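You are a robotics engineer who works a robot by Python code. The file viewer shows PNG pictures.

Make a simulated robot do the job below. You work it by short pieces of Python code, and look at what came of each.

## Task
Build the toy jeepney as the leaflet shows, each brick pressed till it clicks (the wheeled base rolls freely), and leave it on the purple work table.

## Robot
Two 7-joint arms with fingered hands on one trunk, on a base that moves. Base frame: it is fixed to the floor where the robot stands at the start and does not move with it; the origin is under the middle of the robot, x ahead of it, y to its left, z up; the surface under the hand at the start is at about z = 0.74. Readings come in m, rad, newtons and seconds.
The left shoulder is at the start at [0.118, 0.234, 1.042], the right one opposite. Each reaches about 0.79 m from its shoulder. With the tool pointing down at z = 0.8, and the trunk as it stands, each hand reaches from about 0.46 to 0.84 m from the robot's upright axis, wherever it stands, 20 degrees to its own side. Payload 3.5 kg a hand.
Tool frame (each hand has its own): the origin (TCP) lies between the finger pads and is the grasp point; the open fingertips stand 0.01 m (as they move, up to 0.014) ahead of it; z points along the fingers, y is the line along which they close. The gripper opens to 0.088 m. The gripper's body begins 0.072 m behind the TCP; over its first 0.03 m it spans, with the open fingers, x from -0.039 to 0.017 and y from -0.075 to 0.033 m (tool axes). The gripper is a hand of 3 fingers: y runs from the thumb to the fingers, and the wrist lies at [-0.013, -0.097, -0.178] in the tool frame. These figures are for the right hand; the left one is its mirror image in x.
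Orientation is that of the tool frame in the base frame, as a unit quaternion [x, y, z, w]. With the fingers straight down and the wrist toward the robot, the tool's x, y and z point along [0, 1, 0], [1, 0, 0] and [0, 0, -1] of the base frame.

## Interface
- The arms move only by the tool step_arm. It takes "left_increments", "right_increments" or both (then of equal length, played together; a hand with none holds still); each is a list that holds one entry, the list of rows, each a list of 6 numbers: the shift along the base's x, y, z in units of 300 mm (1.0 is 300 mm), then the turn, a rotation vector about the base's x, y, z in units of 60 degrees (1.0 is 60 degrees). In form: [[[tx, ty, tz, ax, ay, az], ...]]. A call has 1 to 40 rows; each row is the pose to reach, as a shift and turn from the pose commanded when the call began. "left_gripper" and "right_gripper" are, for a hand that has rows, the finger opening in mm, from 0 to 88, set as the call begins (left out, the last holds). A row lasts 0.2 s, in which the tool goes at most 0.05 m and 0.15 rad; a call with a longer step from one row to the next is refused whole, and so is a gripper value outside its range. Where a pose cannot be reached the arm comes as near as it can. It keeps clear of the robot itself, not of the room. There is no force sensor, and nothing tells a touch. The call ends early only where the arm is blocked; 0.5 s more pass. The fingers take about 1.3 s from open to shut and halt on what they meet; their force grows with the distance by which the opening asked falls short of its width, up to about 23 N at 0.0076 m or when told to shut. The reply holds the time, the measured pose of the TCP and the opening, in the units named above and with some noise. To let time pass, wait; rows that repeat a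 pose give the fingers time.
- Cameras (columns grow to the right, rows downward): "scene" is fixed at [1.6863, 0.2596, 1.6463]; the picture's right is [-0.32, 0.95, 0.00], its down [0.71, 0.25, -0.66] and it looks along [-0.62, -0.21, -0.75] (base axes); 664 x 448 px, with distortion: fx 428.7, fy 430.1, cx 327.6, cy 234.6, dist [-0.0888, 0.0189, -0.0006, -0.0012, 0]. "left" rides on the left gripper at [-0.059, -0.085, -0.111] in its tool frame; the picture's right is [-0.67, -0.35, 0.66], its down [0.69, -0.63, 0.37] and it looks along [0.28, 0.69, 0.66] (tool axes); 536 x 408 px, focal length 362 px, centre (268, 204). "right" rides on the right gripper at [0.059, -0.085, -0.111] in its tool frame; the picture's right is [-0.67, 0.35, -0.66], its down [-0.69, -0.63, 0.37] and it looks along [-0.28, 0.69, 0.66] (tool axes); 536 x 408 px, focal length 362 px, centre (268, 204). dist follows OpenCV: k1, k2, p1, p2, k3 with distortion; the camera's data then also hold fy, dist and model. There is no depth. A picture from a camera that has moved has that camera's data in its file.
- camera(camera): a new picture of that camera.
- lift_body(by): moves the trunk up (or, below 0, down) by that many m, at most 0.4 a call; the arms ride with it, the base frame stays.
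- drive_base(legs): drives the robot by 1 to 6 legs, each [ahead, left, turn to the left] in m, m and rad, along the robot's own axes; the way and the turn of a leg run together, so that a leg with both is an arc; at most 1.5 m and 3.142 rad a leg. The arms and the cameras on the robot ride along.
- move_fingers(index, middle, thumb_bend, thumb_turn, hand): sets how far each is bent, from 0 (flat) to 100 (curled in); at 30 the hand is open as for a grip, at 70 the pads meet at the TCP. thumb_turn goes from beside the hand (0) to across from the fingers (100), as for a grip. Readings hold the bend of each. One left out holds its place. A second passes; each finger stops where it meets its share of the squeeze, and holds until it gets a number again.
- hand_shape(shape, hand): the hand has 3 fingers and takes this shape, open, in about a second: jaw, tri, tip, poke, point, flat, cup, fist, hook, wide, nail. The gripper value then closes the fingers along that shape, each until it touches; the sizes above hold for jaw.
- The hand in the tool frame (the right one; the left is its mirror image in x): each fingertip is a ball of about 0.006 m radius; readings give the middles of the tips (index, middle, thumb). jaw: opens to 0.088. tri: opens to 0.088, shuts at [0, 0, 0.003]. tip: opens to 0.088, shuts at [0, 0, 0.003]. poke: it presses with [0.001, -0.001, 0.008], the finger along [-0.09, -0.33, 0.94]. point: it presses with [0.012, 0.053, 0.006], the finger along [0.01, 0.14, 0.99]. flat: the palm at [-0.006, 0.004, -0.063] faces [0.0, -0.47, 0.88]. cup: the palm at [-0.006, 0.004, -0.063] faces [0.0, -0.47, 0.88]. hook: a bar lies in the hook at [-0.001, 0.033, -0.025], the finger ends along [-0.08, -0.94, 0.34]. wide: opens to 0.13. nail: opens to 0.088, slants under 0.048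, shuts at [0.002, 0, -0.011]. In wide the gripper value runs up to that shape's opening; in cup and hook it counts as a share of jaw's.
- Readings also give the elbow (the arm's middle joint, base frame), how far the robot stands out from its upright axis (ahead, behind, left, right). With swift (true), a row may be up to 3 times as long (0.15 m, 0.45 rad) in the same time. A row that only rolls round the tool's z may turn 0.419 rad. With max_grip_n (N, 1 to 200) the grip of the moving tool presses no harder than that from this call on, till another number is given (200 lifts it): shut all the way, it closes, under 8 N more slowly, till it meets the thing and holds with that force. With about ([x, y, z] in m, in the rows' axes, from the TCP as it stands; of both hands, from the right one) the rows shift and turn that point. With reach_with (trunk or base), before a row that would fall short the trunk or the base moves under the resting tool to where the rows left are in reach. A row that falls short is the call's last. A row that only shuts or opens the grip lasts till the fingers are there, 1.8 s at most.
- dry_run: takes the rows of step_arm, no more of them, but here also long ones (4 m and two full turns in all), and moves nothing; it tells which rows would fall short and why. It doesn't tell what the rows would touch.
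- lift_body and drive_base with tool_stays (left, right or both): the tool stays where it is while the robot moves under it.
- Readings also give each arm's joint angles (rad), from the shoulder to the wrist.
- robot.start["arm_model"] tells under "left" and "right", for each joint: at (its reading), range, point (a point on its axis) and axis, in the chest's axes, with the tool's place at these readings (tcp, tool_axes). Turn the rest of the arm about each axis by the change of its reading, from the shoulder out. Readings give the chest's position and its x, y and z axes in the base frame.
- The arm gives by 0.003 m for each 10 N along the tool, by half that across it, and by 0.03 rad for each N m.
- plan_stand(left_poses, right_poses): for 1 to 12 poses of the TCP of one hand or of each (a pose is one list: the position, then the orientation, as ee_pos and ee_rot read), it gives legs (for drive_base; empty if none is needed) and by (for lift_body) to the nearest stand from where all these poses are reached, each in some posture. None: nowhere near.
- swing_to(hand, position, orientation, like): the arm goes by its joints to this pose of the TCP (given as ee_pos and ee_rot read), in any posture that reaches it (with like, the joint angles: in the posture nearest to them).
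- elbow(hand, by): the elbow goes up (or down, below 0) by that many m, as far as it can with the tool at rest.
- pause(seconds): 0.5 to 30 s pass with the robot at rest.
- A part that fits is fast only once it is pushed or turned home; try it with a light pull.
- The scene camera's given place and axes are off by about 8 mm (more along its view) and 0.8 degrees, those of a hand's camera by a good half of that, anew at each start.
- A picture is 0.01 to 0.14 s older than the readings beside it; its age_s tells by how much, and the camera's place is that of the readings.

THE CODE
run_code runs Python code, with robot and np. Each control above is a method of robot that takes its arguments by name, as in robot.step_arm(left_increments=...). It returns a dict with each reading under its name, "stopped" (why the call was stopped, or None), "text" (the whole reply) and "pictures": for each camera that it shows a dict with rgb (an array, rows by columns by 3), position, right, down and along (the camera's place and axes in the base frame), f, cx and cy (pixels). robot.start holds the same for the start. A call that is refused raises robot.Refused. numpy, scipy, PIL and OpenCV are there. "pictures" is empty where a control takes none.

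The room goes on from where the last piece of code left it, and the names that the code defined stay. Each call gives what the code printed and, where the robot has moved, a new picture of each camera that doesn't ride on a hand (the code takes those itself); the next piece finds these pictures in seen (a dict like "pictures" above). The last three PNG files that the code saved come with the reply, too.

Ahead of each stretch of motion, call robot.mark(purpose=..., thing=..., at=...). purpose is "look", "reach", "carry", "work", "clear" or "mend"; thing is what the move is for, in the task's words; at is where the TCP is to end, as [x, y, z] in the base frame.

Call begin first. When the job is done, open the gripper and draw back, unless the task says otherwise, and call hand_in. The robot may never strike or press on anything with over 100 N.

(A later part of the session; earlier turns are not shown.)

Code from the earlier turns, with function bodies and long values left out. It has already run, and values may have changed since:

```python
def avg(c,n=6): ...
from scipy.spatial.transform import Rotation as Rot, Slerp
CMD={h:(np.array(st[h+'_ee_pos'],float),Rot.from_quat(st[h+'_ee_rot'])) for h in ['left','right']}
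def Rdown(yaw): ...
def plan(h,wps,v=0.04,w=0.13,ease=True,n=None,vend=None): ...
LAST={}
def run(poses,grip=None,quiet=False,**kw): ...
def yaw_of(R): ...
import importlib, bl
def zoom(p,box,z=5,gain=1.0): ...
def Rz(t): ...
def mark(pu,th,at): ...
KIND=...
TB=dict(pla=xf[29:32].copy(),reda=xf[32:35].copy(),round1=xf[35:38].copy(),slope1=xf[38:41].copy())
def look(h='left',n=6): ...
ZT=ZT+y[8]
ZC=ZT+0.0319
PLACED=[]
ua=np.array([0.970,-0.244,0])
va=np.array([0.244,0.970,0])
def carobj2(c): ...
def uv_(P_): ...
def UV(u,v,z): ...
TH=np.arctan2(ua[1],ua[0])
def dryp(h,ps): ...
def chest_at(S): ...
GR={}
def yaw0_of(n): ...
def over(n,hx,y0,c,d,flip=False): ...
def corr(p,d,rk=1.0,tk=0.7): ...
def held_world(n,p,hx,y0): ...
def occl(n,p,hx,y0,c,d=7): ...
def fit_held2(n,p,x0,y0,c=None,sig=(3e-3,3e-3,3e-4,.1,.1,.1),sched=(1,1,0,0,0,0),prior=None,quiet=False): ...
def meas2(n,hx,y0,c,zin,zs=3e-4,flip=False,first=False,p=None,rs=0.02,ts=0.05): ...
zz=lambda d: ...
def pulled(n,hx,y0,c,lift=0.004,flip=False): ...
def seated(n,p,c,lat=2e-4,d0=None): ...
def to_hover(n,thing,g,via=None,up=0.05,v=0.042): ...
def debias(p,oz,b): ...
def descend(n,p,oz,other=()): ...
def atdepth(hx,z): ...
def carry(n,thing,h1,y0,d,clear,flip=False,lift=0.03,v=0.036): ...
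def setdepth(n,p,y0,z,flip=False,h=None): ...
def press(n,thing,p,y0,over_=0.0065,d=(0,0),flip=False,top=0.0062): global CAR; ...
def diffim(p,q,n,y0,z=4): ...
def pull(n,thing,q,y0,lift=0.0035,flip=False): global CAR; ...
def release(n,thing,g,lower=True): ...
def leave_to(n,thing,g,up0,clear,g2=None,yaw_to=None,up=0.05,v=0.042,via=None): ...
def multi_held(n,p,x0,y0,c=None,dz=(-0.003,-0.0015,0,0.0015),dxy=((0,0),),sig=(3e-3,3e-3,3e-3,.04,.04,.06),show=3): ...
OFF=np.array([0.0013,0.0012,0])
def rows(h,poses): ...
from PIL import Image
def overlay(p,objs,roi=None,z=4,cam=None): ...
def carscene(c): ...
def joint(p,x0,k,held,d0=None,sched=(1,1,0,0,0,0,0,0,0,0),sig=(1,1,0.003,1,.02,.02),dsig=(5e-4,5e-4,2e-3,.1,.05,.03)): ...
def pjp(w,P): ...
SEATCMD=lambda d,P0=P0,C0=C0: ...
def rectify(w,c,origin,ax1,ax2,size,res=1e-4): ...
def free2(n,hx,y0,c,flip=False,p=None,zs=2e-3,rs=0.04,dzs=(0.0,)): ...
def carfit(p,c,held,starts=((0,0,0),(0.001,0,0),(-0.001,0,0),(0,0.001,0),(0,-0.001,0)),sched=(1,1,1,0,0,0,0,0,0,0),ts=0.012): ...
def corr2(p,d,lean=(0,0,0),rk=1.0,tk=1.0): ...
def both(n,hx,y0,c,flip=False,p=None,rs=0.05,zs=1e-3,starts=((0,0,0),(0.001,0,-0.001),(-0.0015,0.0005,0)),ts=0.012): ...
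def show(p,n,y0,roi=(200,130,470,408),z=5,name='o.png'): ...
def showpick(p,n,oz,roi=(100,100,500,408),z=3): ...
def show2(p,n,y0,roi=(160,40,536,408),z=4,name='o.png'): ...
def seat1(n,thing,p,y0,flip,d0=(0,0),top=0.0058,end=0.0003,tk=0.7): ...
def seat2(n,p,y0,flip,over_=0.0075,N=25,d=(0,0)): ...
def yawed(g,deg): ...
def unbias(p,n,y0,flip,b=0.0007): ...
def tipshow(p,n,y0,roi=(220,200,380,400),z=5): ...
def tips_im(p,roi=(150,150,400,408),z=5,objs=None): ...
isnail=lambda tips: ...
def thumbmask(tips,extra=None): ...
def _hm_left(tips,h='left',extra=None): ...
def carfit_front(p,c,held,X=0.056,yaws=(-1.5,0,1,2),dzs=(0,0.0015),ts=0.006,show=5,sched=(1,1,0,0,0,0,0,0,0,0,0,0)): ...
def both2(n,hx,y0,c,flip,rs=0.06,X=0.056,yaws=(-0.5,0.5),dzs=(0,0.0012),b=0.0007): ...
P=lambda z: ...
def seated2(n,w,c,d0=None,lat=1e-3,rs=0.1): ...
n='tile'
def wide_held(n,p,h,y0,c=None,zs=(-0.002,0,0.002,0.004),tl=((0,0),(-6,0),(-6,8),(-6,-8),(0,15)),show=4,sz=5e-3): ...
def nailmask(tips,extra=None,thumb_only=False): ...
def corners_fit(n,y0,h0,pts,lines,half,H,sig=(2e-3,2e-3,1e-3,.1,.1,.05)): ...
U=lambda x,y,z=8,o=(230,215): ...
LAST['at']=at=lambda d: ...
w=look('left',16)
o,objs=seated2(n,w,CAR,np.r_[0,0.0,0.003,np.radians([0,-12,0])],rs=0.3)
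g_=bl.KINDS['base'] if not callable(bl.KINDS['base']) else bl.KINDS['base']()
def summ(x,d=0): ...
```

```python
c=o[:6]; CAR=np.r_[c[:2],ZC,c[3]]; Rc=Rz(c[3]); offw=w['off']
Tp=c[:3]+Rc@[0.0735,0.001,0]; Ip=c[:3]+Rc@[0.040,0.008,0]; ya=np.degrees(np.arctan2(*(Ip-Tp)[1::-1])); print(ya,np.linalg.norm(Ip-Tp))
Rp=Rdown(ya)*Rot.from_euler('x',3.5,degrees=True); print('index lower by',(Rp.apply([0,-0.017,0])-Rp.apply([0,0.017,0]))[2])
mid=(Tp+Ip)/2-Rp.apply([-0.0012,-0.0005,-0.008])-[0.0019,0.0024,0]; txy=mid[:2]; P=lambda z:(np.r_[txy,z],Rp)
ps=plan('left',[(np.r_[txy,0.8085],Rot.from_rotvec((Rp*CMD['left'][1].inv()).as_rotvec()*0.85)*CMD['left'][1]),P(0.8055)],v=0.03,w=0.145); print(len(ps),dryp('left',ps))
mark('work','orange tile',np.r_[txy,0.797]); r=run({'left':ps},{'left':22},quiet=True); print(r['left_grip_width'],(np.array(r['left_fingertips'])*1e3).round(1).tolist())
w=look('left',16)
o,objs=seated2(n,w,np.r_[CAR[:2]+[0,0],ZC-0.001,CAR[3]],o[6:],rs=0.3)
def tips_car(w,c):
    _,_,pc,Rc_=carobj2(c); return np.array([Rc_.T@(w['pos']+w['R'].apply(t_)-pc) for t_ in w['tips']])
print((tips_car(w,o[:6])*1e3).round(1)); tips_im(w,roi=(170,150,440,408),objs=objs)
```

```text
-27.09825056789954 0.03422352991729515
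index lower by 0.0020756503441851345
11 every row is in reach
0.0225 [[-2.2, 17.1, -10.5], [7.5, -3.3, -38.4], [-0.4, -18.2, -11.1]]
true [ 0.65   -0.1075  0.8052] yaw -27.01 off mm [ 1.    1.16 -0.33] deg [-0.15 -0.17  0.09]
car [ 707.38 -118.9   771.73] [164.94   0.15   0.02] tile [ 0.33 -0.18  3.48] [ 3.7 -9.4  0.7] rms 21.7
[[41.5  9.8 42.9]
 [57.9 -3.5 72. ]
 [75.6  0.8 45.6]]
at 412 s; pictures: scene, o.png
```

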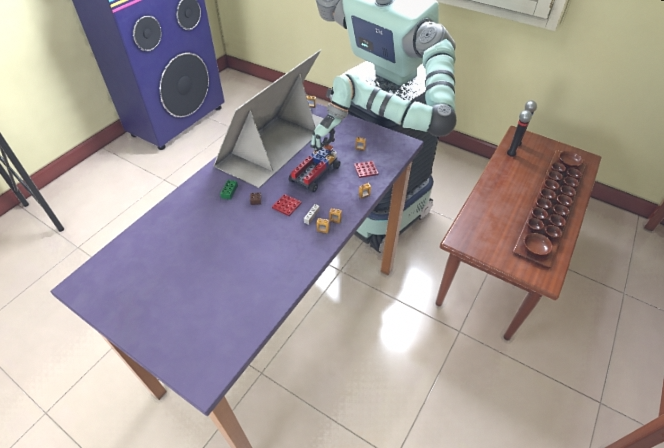

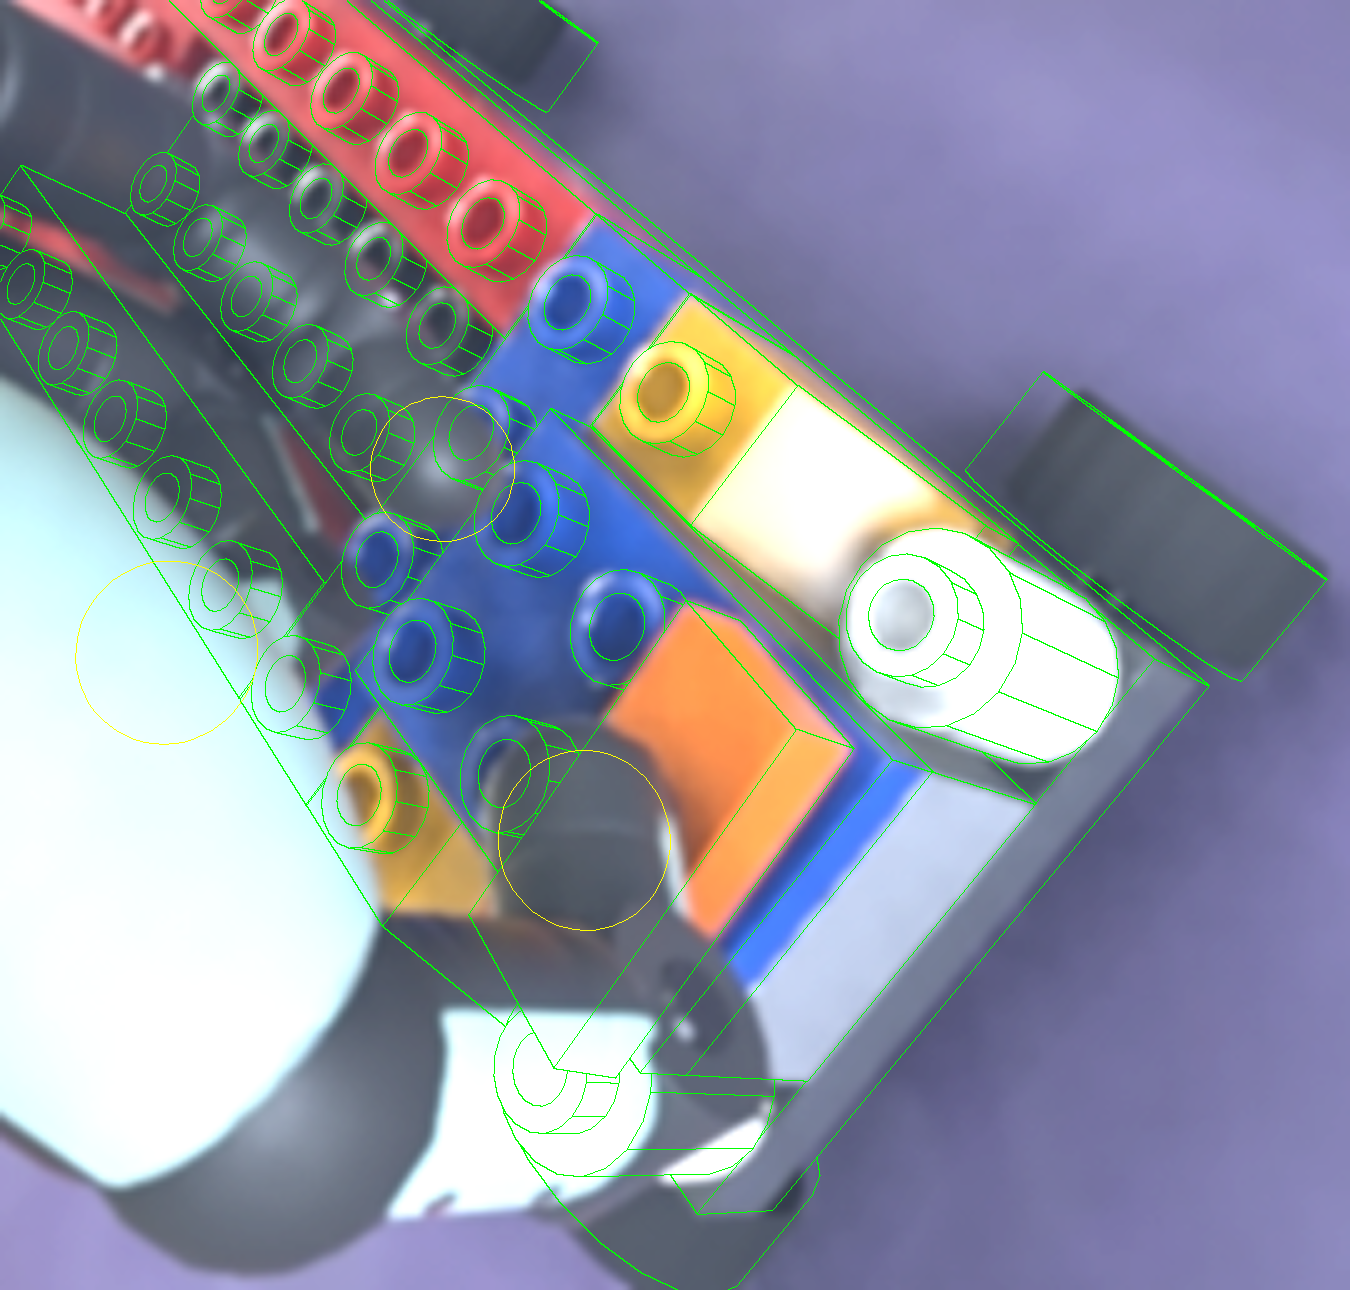

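```python
txy=txy+(Rz(o[3])@np.array([-0.0018,-0.0009,0]))[:2]
r=run({'left':[P(0.8025),P(0.7995),P(0.7965)]},quiet=True)
w=look('left',16); w['xm']=[[(262,300),(305,310),(330,385),(300,408),(230,408)]]
o,objs=seated2(n,w,np.r_[o[:2],ZC,o[3]],o[6:]*0.6,rs=0.3)
print((tips_car(w,o[:6])*1e3).round(1)); tips_im(w,roi=(170,150,440,408),objs=objs)
```

```text
true [ 0.6536 -0.106   0.7979] yaw -27.16 off mm [2.62 2.24 1.41] deg [-0.19 -0.15 -0.05]
car [ 710.19 -118.73  771.53] [164.81   0.02   0.09] tile [-0.25  0.01  3.41] [-4.  24.4 -1.1] rms 21.8
[[41.1  8.4 36. ]
 [57.4 -5.  65. ]
 [73.8  0.3 39.7]]
at 413 s; pictures: scene, o.png
```

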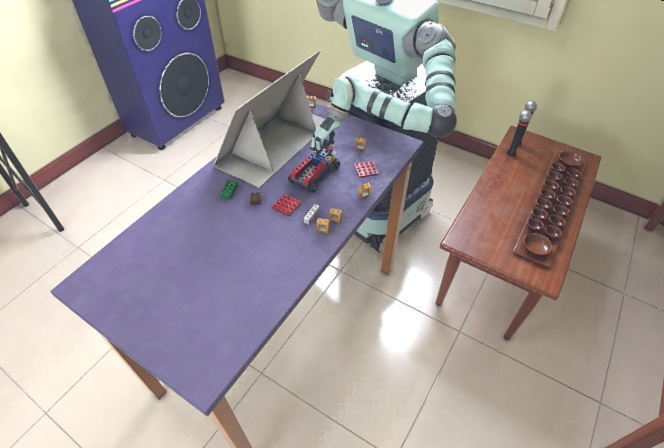

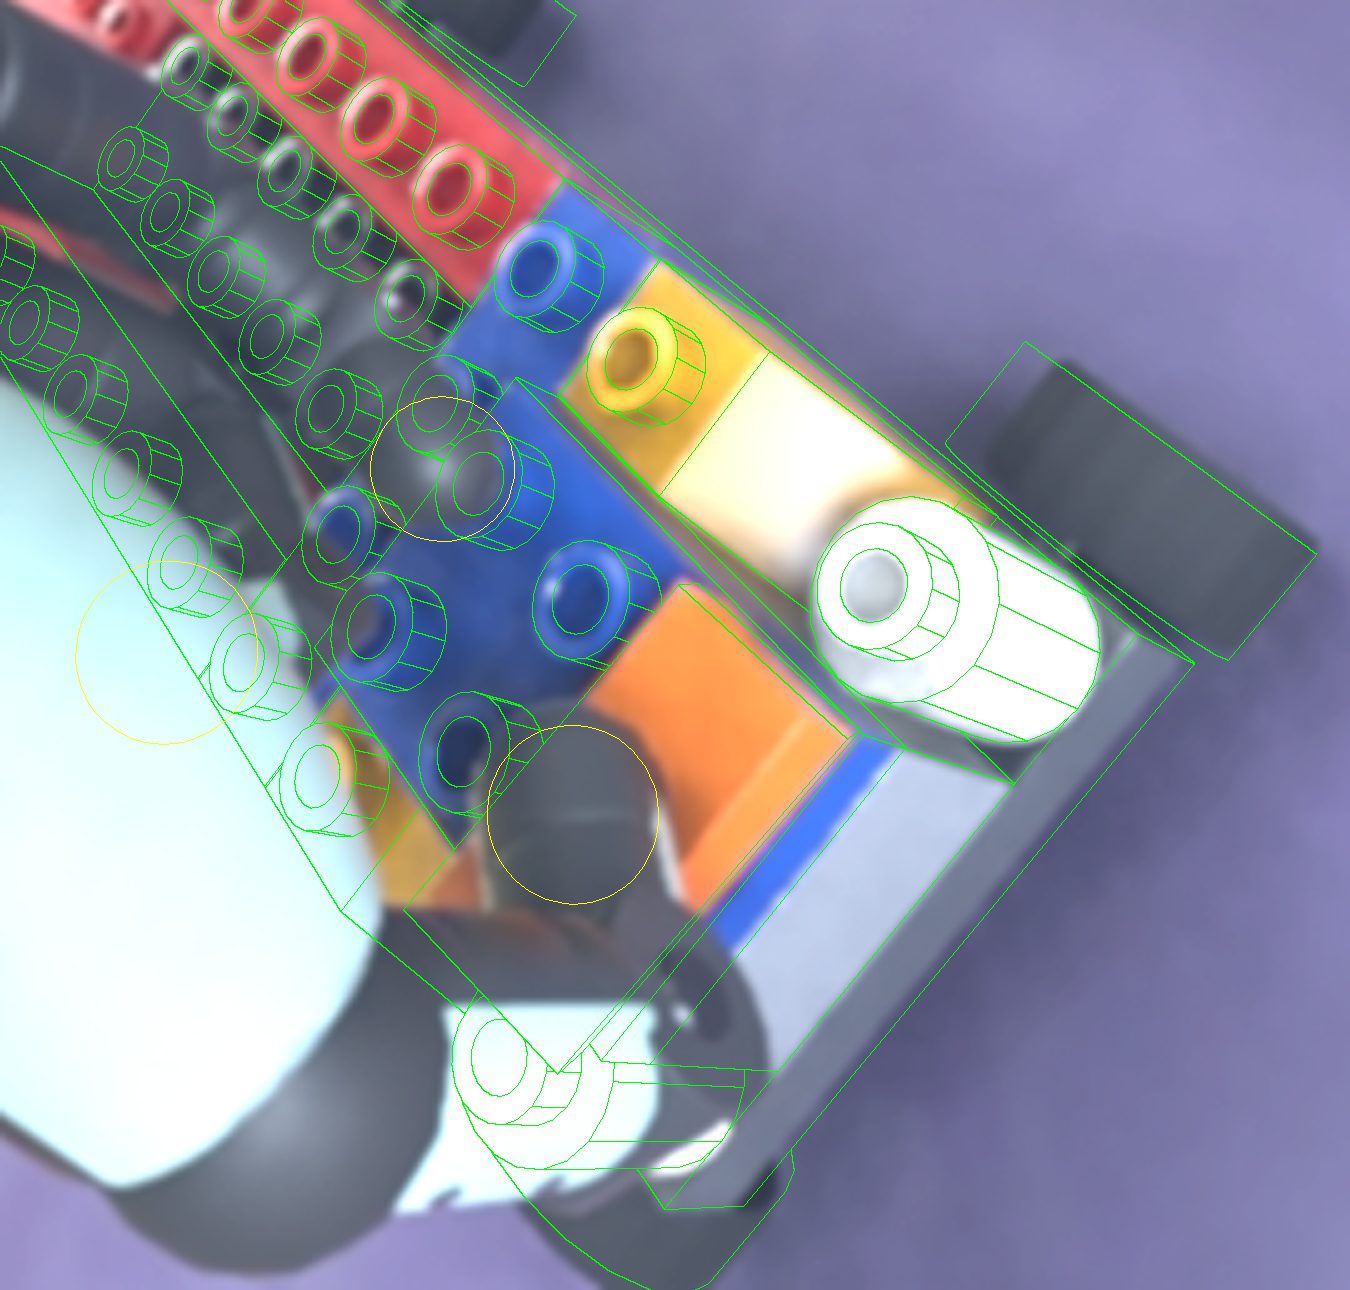

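```python
w0=w; r=run({'left':[P(0.7935),P(0.790)]},quiet=True)
w=look('left',16); w['xm']=w0['xm']
o,objs=seated2(n,w,np.r_[o[:2],ZC,o[3]],np.zeros(6),rs=0.02,lat=2e-4)
print((tips_car(w,o[:6])*1e3).round(1))
Image.fromarray(np.hstack([zoom(w_,(270,250,380,365),8) for w_ in (w0,w)])).save('o.png')
```

```text
true [ 0.6539 -0.1069  0.7971] yaw -27.09 off mm [2.96 1.4  7.11] deg [-0.37 -0.47  0.02]
car [ 710.36 -119.32  772.16] [164.86   0.03   0.07] tile [ 0.1  -0.18  0.18] [ 0.5 -0.5 -0. ] rms 20.8
[[41.1  8.  36.2]
 [57.4 -4.9 63.5]
 [73.7  0.4 38.2]]
at 414 s; pictures: scene, o.png
```

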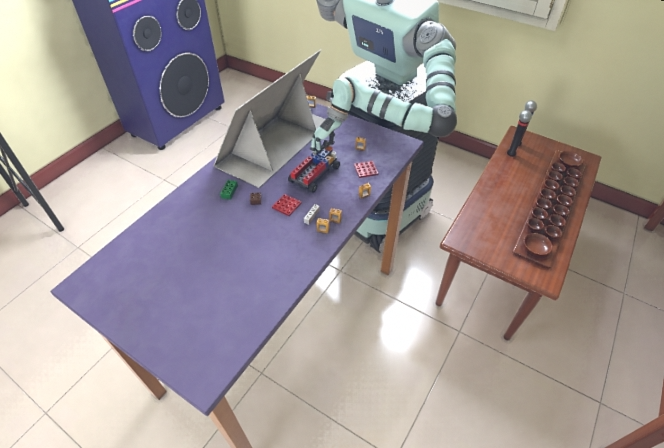

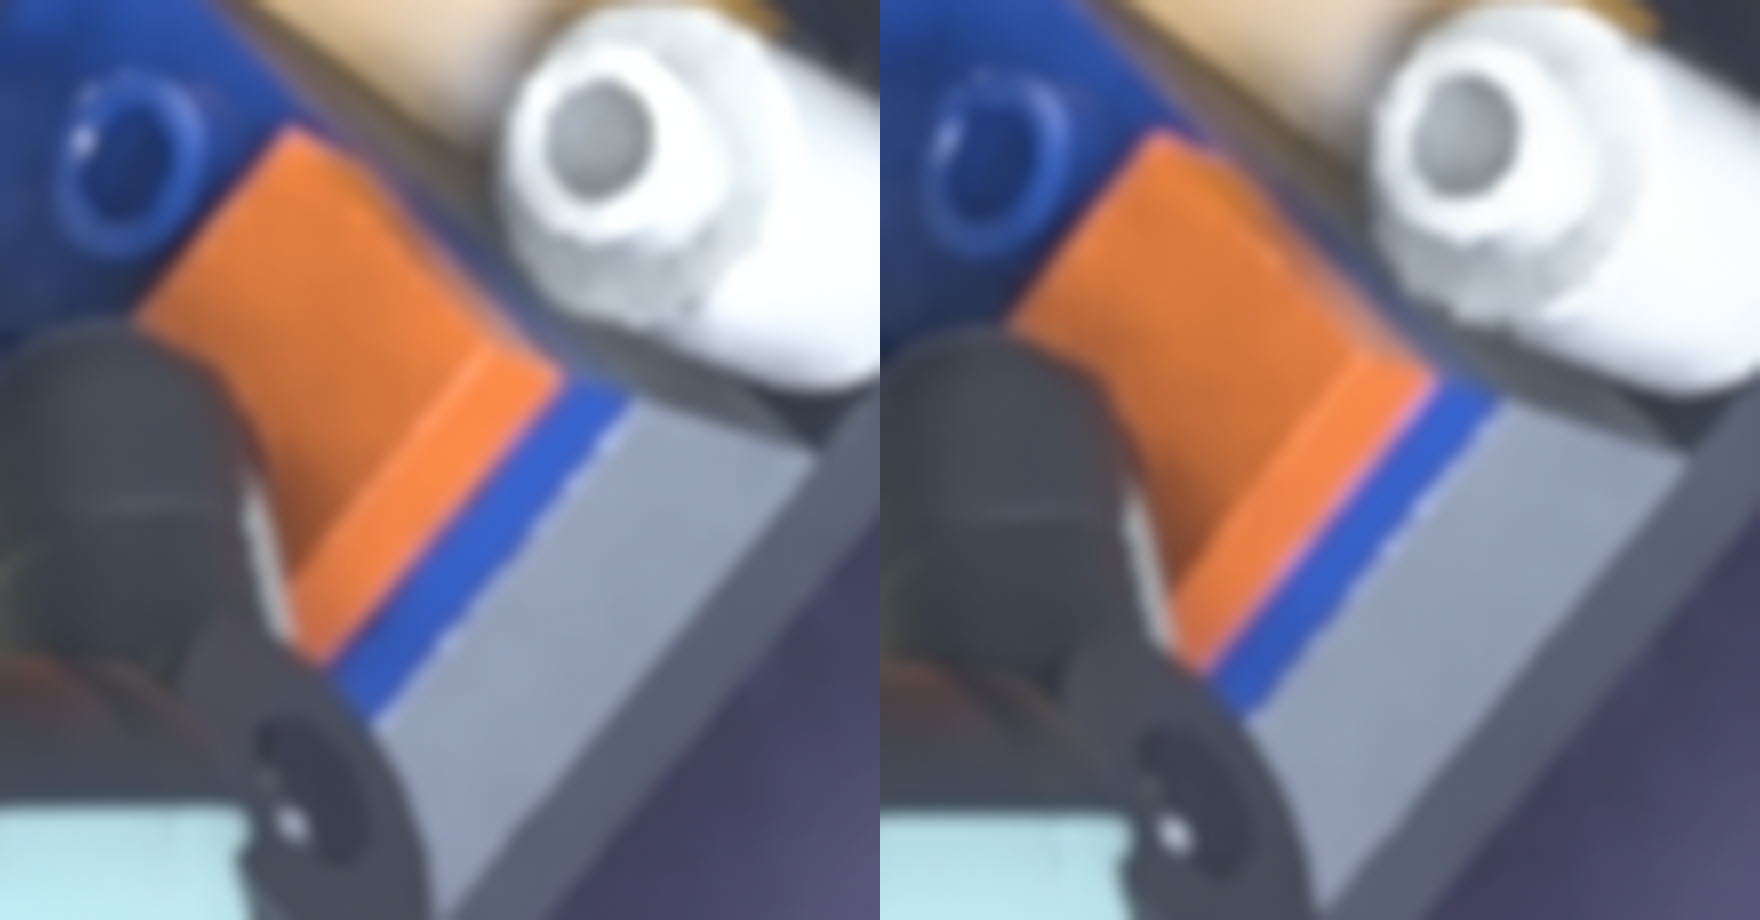

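```python
PLACED.append('tile'); CAR=np.r_[o[:2],ZC,o[3]]
print(ua,va,TH)
S=avg('scene',8); Image.fromarray(zoom(S,(200,40,440,240),6)).save('o.png')
```

```text
[ 0.97  -0.244  0.   ] [0.244 0.97  0.   ] -0.24643356025745292
at 414 s; pictures: o.png
```

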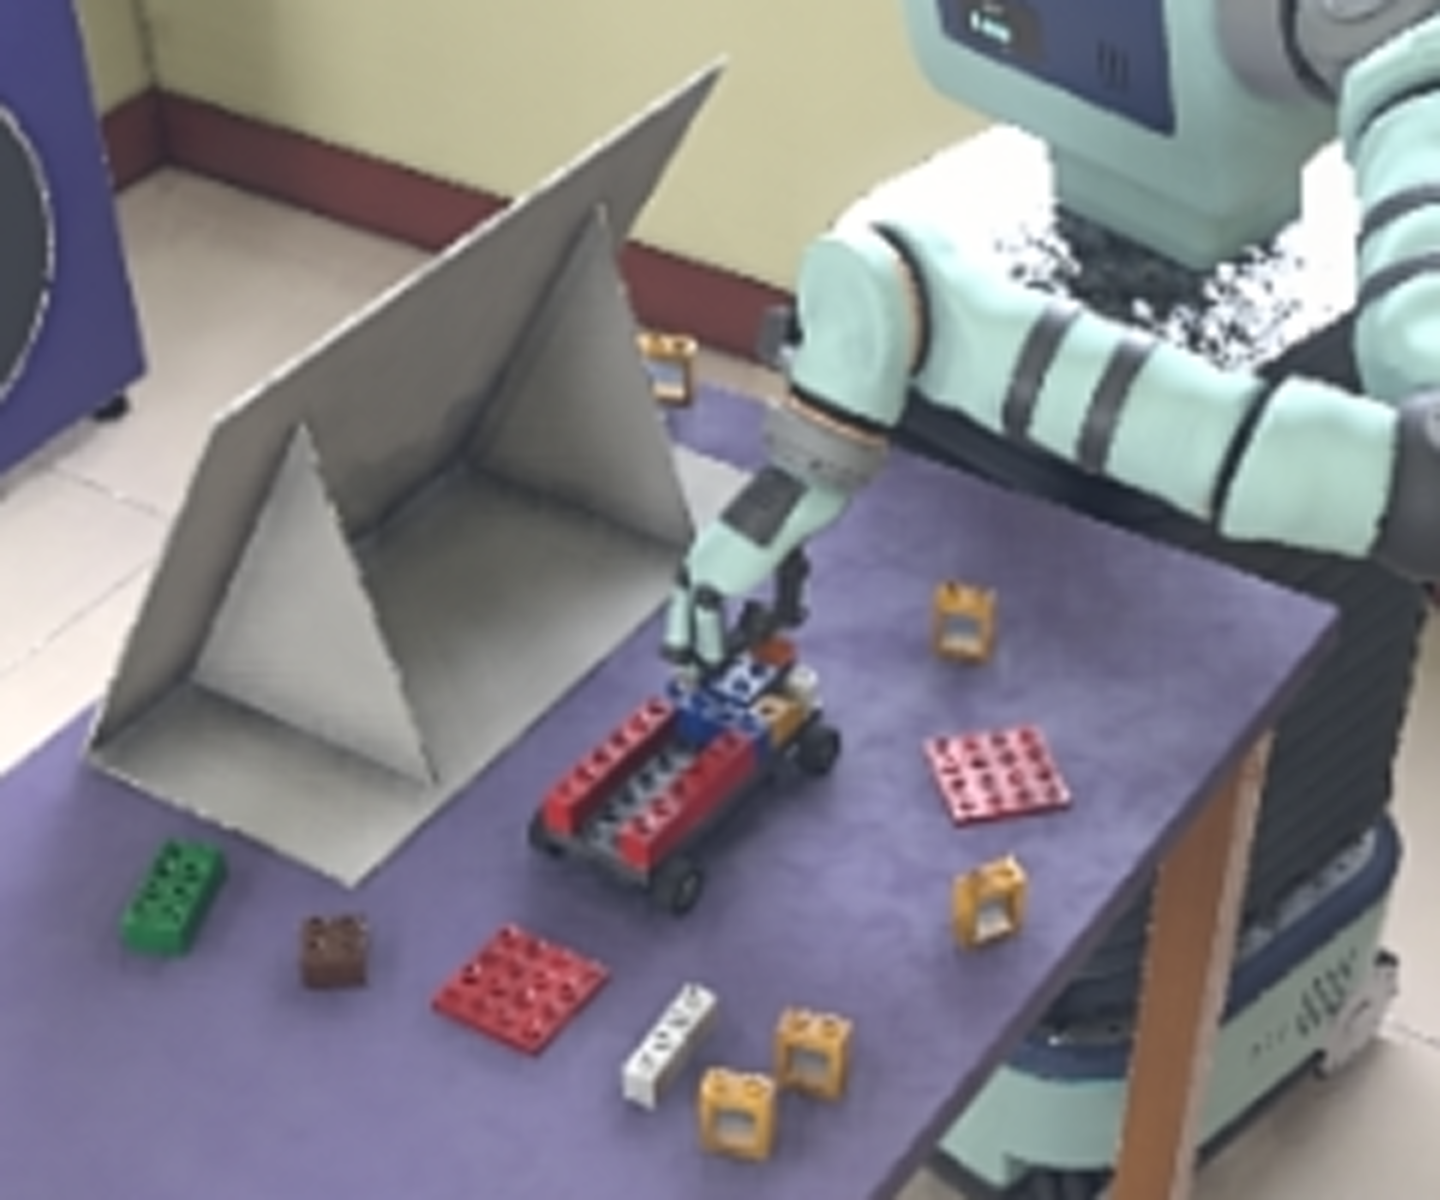

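```python
LEAN={}
def gpose(n,o=None,up=0):
    o=TB[n] if o is None else o; gx,gy,gz,gyaw=GR[n]
    return np.array([o[0],o[1],ZT+gz+up])+Rz(o[2])@np.array([gx,gy,0]),Rdown(np.degrees(o[2])+gyaw)*Rot.from_euler('y',LEAN.get(n,0),degrees=True)
n='screen'; GR[n]=(0,0.0010,0.029,180); LEAN[n]=10; y0=yaw0_of(n)
def handpts(pose):
    B=[(x,y,z,0) for x in(-0.02,0.024) for y in(-0.057,0,0.062) for z in(-0.07,-0.035,0.0)]+[(x,y,z,0) for x in(-0.017,0.039) for y in np.linspace(-0.075,0.033,5) for z in(-0.072,-0.102)]+[(0.013,-0.06,-0.135,0.036),(0.013,-0.097,-0.178,0.045),(0.013,-0.12,-0.215,0.045),(-0.059,-0.085,-0.111,0.025)]
    B=np.array(B); return pose[0]+pose[1].apply(B[:,:3]),B[:,3]
def stand_clear(pose):
    P_,r_=handpts(pose); Q=np.c_[P_@ua,P_@va,P_[:,2]]; a_=np.array([-0.2445,0.74]); b_=np.array([-0.09,1.003]); d_=b_-a_; t_=np.clip((Q[:,1:]-a_)@d_/(d_@d_),0,1)
    dvz=np.linalg.norm(Q[:,1:]-a_-t_[:,None]*d_,axis=1); du=np.maximum(0,np.maximum(0.441-Q[:,0],Q[:,0]-0.863)); return (np.hypot(dvz,du)-r_).min()
gp=gpose(n,up=0.040); gp=(gp[0]-OFF+UV(-0.006,0,0),gp[1]); print(uv_(gp[0]),uv_(CMD['left'][0]))
Rl=lambda y,l: Rdown(y)*Rot.from_euler('y',l,degrees=True)
save=CMD['left']; CMD['left']=(np.r_[txy,0.826],save[1])
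Lw=[(UV(0.53,0.035,0.835),Rl(-75,3)),(UV(0.42,-0.01,0.835),Rl(-100,8)),(UV(0.382,-0.09,0.828),Rl(-92,10)),(UV(0.386,-0.165,0.817),Rl(-86,10)),gp]
ps=plan('left',Lw,v=0.04,w=0.145); CMD['left']=save
print(len(ps),dryp('left',[P(0.81),P(0.826)]+ps+[gpose(n)])); print([round(stand_clear(q_)*1e3) for q_ in ps+[gpose(n)]])
```

```text
[ 0.3897 -0.1867  0.8086] [0.6579 0.0538 0.79  ]
15 left hand would fall short: row 9, 10, 11, 12, 13, 14 (row 9: joint 4 at its end (1 is at the shoulder); short by 0.008 m and 0.035 rad; another posture of the arm reaches the last pose; with reach_with the robot looks for a place
[102, 114, 125, 121, 112, 103, 94, 82, 71, 53, 38, 29, 17, 25, 31, 9]
at 414 s; pictures: scene
```

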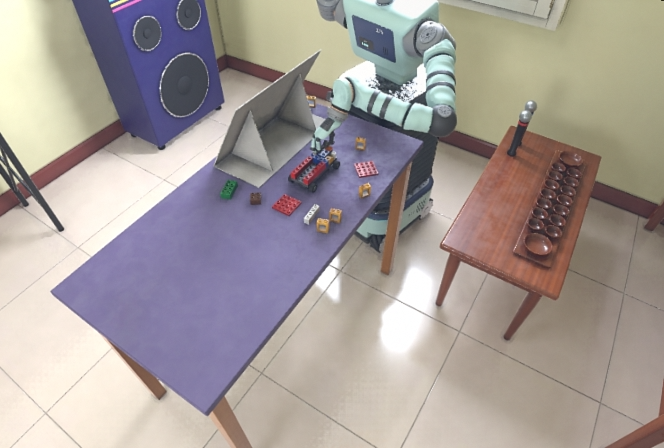

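```python
import inspect
import os
print([f for f in os.listdir('.') if f.endswith('.png')][:80])
s=avg('scene',8); Image.fromarray(s['rgb'].astype(np.uint8)).resize((1328,896),Image.LANCZOS).save('s.png')
print(KIND)
print({k:(np.round(v[:2],4),round(np.degrees(v[2]),1)) for k,v in TB.items()})
print(GR)
r=LAST['r']; print(r['text'])
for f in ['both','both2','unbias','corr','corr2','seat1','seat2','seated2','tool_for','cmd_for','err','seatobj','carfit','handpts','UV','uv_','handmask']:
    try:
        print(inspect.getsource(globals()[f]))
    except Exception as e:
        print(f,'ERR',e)
```

```text
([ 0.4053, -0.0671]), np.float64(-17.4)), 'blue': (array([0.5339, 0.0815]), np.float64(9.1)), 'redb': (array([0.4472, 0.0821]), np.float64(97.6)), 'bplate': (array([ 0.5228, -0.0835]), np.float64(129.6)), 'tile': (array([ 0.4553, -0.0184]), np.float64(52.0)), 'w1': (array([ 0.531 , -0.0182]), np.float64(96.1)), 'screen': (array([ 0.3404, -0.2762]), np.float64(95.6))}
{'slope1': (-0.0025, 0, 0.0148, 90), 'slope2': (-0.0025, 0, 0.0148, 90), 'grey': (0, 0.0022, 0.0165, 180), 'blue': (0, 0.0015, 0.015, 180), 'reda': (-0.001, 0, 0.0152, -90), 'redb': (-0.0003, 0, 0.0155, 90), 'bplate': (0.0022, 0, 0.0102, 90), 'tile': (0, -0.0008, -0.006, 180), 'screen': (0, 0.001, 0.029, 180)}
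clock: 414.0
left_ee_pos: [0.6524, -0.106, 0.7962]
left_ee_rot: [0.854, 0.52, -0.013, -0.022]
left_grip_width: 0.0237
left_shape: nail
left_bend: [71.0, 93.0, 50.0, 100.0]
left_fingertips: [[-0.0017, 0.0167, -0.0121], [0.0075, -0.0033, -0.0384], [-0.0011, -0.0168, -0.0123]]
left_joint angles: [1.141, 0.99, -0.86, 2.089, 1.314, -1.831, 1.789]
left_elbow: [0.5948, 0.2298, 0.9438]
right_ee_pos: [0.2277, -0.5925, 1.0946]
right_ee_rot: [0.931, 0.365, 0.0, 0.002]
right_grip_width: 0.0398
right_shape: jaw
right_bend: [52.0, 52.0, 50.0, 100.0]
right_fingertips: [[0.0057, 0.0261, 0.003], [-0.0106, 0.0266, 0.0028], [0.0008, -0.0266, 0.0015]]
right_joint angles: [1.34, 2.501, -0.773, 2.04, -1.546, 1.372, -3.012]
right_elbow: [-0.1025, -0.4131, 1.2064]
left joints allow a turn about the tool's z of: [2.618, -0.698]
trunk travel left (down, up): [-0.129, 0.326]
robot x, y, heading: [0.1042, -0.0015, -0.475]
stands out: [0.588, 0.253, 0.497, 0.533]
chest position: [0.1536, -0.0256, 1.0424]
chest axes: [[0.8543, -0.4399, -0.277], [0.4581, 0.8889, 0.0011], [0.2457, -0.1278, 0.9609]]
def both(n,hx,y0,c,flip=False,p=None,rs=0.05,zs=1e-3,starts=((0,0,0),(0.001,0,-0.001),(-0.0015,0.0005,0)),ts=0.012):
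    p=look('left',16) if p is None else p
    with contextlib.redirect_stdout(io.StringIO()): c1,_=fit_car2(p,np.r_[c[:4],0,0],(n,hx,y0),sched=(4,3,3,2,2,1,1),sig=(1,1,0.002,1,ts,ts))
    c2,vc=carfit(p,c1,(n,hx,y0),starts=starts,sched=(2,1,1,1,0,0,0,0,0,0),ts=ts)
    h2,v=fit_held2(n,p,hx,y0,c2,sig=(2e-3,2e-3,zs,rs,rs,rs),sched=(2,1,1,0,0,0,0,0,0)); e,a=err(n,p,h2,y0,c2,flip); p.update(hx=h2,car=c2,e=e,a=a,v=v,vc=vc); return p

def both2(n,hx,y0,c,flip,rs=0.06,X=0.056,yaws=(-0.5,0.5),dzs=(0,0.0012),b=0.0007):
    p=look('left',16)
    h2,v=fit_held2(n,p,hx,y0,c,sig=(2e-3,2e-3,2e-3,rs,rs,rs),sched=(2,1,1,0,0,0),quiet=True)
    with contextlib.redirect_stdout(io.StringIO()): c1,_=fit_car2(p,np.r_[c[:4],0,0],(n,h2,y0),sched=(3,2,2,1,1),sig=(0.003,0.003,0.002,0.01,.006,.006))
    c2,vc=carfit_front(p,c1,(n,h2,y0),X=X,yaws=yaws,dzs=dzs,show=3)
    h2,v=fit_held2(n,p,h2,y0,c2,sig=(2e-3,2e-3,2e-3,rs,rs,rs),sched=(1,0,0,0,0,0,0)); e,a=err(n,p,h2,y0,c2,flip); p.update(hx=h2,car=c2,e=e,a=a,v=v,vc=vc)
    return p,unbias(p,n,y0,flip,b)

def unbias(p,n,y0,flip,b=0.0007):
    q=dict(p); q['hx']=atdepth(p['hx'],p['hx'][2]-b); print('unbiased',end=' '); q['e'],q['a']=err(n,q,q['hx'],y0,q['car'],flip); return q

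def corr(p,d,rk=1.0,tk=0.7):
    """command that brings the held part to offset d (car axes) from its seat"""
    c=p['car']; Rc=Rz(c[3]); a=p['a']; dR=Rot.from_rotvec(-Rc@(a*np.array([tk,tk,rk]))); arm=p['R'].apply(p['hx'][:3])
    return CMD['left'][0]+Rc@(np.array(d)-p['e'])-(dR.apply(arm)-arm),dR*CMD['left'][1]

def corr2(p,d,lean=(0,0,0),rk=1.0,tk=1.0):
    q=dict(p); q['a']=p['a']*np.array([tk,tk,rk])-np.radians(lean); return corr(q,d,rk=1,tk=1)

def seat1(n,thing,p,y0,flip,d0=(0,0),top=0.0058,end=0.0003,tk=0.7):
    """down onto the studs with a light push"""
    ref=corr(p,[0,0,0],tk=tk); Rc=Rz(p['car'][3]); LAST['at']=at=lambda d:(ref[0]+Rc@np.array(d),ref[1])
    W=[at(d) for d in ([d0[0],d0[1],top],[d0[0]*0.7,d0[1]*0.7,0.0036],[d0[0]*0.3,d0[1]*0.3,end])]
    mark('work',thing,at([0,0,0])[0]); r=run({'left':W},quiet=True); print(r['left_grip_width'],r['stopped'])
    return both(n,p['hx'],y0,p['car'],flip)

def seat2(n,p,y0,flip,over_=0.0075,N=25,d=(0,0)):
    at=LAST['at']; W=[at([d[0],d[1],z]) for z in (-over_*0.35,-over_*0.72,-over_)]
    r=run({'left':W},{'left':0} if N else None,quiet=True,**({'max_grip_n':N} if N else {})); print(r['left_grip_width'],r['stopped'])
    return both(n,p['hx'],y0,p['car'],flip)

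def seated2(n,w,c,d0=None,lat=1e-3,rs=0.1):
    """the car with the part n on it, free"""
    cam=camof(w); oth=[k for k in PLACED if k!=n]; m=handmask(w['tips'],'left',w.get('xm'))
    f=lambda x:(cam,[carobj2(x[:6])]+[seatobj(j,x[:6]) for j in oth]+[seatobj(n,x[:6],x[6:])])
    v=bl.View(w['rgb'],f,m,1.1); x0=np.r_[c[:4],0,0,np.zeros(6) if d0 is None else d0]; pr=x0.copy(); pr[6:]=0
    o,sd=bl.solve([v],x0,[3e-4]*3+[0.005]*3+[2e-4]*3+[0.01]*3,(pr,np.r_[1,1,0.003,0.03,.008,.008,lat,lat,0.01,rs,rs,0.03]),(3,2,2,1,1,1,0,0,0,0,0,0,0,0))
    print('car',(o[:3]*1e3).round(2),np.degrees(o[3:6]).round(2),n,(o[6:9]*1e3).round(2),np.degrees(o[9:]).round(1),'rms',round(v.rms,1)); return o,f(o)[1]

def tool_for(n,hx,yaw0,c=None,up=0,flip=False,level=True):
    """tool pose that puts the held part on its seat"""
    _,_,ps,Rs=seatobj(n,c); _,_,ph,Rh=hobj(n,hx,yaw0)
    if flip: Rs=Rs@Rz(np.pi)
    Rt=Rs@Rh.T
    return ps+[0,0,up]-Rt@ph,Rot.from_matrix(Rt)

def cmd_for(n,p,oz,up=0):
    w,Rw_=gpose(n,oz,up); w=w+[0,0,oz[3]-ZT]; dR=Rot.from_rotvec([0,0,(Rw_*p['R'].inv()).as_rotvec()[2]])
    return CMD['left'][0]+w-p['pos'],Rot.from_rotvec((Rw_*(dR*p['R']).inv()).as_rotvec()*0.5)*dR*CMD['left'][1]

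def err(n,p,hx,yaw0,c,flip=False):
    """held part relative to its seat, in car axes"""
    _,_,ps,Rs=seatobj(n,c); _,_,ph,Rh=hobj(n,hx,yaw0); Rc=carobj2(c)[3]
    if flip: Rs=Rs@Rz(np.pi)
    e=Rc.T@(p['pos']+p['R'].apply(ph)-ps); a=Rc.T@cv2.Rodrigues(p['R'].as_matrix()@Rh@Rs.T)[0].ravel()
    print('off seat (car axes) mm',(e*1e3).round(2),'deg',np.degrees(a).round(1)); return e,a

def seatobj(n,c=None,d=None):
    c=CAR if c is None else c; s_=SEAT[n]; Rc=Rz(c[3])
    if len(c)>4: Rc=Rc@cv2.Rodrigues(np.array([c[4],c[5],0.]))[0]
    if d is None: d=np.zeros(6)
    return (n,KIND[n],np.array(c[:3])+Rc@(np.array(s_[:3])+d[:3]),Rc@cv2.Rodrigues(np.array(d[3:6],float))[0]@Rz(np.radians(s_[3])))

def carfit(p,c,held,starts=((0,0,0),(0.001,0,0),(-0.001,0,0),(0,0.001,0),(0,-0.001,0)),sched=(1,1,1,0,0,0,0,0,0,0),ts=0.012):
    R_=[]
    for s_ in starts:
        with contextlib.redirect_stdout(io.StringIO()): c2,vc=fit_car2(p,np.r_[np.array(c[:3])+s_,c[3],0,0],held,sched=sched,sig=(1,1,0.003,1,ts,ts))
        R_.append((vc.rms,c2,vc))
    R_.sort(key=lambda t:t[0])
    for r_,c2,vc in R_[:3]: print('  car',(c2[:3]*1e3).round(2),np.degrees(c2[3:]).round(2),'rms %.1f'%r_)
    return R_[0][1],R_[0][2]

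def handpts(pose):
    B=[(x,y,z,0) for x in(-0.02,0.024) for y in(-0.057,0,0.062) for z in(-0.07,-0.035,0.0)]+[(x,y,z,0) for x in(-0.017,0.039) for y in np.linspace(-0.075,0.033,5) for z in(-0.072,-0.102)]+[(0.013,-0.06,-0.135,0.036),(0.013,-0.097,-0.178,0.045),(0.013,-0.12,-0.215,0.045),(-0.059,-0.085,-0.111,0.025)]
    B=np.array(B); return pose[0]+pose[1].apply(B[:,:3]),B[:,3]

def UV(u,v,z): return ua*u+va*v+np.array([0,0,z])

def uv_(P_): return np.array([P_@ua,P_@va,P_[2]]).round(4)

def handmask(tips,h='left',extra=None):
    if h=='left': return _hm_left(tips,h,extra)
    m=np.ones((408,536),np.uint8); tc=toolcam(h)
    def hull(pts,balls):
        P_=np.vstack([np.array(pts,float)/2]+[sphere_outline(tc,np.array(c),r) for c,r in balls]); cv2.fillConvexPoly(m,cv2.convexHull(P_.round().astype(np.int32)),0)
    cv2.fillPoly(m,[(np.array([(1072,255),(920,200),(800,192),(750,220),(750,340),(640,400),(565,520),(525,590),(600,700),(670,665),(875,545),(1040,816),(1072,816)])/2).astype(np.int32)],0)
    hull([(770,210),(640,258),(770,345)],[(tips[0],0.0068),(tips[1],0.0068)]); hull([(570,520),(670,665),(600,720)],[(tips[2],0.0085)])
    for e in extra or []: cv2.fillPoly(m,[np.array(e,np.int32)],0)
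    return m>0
at 414 s; pictures: s.png
```

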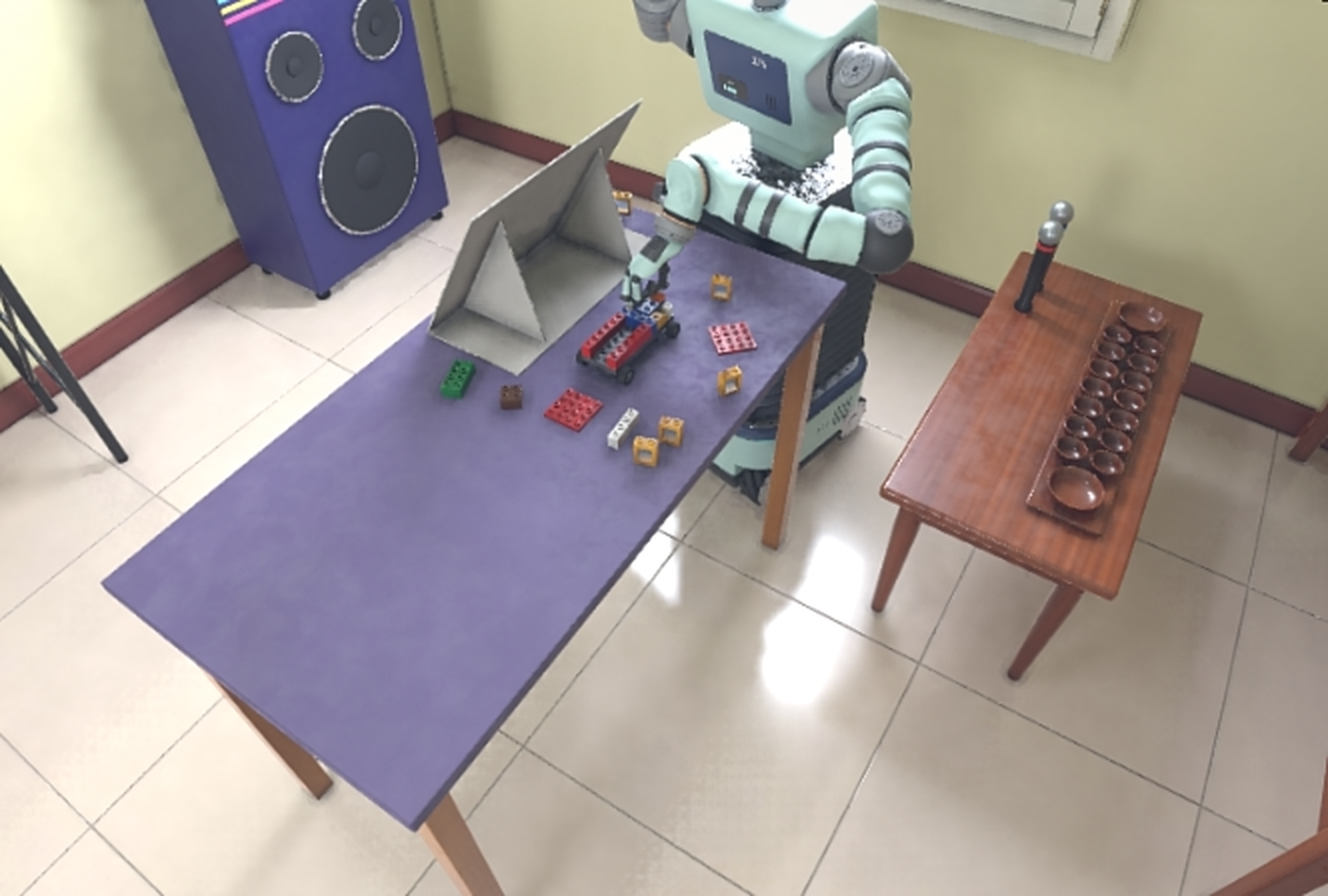

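View /workdir/runs/start0/lfr.png

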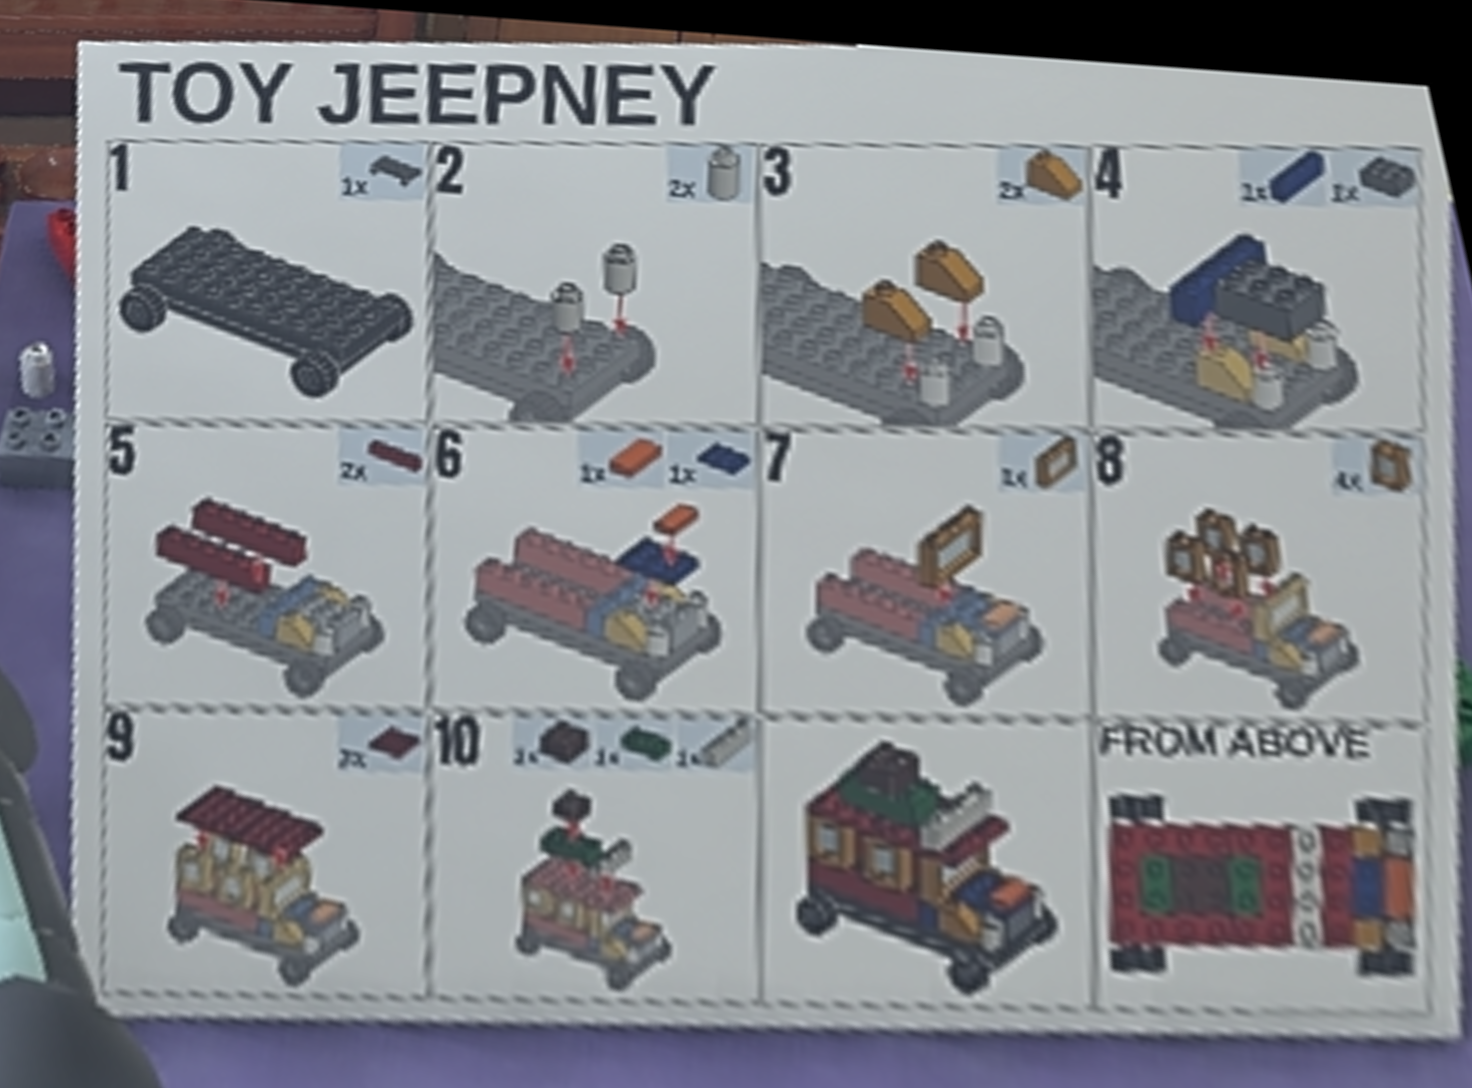

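View /workdir/runs/start0/lf.png

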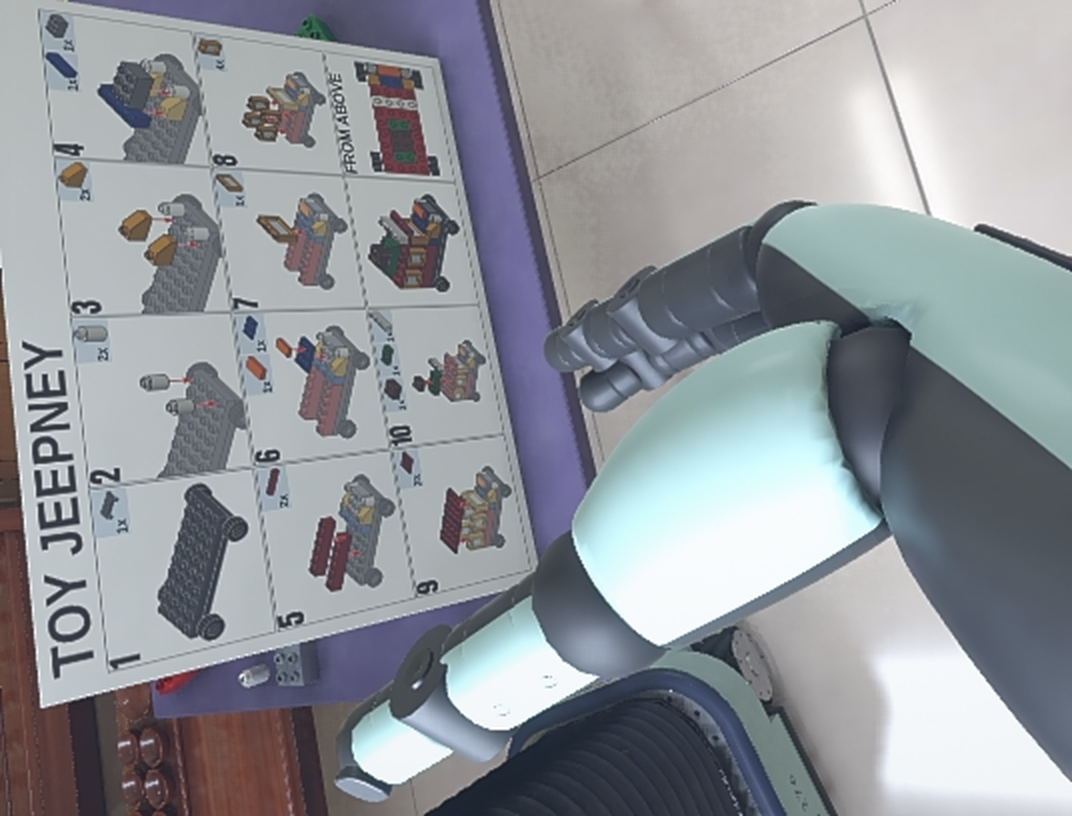

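```python
n='screen'
gp=gpose(n,up=0.04); gp=(gp[0]-OFF,gp[1]); print(uv_(gp[0]),yaw_of(gp[1]),OFF)
def mk(cand,z0=0.826):
    return [P(z0)]+[(UV(u,v,z),Rl(y,l)) for u,v,z,y,l in cand]+[gp]
C={'A':[(0.55,0.04,.835,-60,0),(0.45,-0.01,.835,-100,0),(0.40,-0.09,.828,-100,3),(0.392,-0.16,.817,-88,9)],
   'B':[(0.55,0.04,.835,-55,0),(0.46,-0.01,.835,-85,0),(0.405,-0.09,.825,-90,2),(0.393,-0.16,.815,-86,8)],
   'C':[(0.55,0.04,.835,-65,0),(0.45,-0.01,.835,-110,0),(0.395,-0.09,.828,-110,0),(0.39,-0.16,.817,-92,8)],
   'D':[(0.55,0.03,.83,-55,0),(0.46,-0.03,.82,-85,0),(0.41,-0.10,.815,-90,3),(0.395,-0.16,.812,-86,9)],
  }
for k,c in C.items():
    ps=plan('left',mk(c),v=0.04,w=0.145); print(k,len(ps),dryp('left',ps),[round(stand_clear(q)*1e3) for q in ps])
```

```text
[ 0.3957 -0.1867  0.8086] -84.35218918066644 [0.0013 0.0012 0.    ]
A 16 every row is in reach [104, 101, 112, 122, 115, 106, 97, 87, 77, 66, 47, 20, 10, 12, 23, 28]
B 15 left hand would fall short: row 8, 9, 10 (row 8: joint 4, 6 at its end (1 is at the shoulder); short by 0.02 m and 0.087 rad; another posture of the arm reaches the last pose; with reach_with the robot looks for a place from which [104, 100, 110, 118, 114, 103, 90, 76, 60, 39, 21, 3, 6, 22, 28]
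C 18 every row is in reach [104, 102, 112, 123, 117, 109, 102, 94, 86, 79, 68, 48, 26, 12, 17, 21, 25, 28]
D 14 every row is in reach [104, 101, 108, 114, 107, 95, 80, 63, 44, 27, 2, 4, 20, 28]
at 414 s; pictures: scene
```

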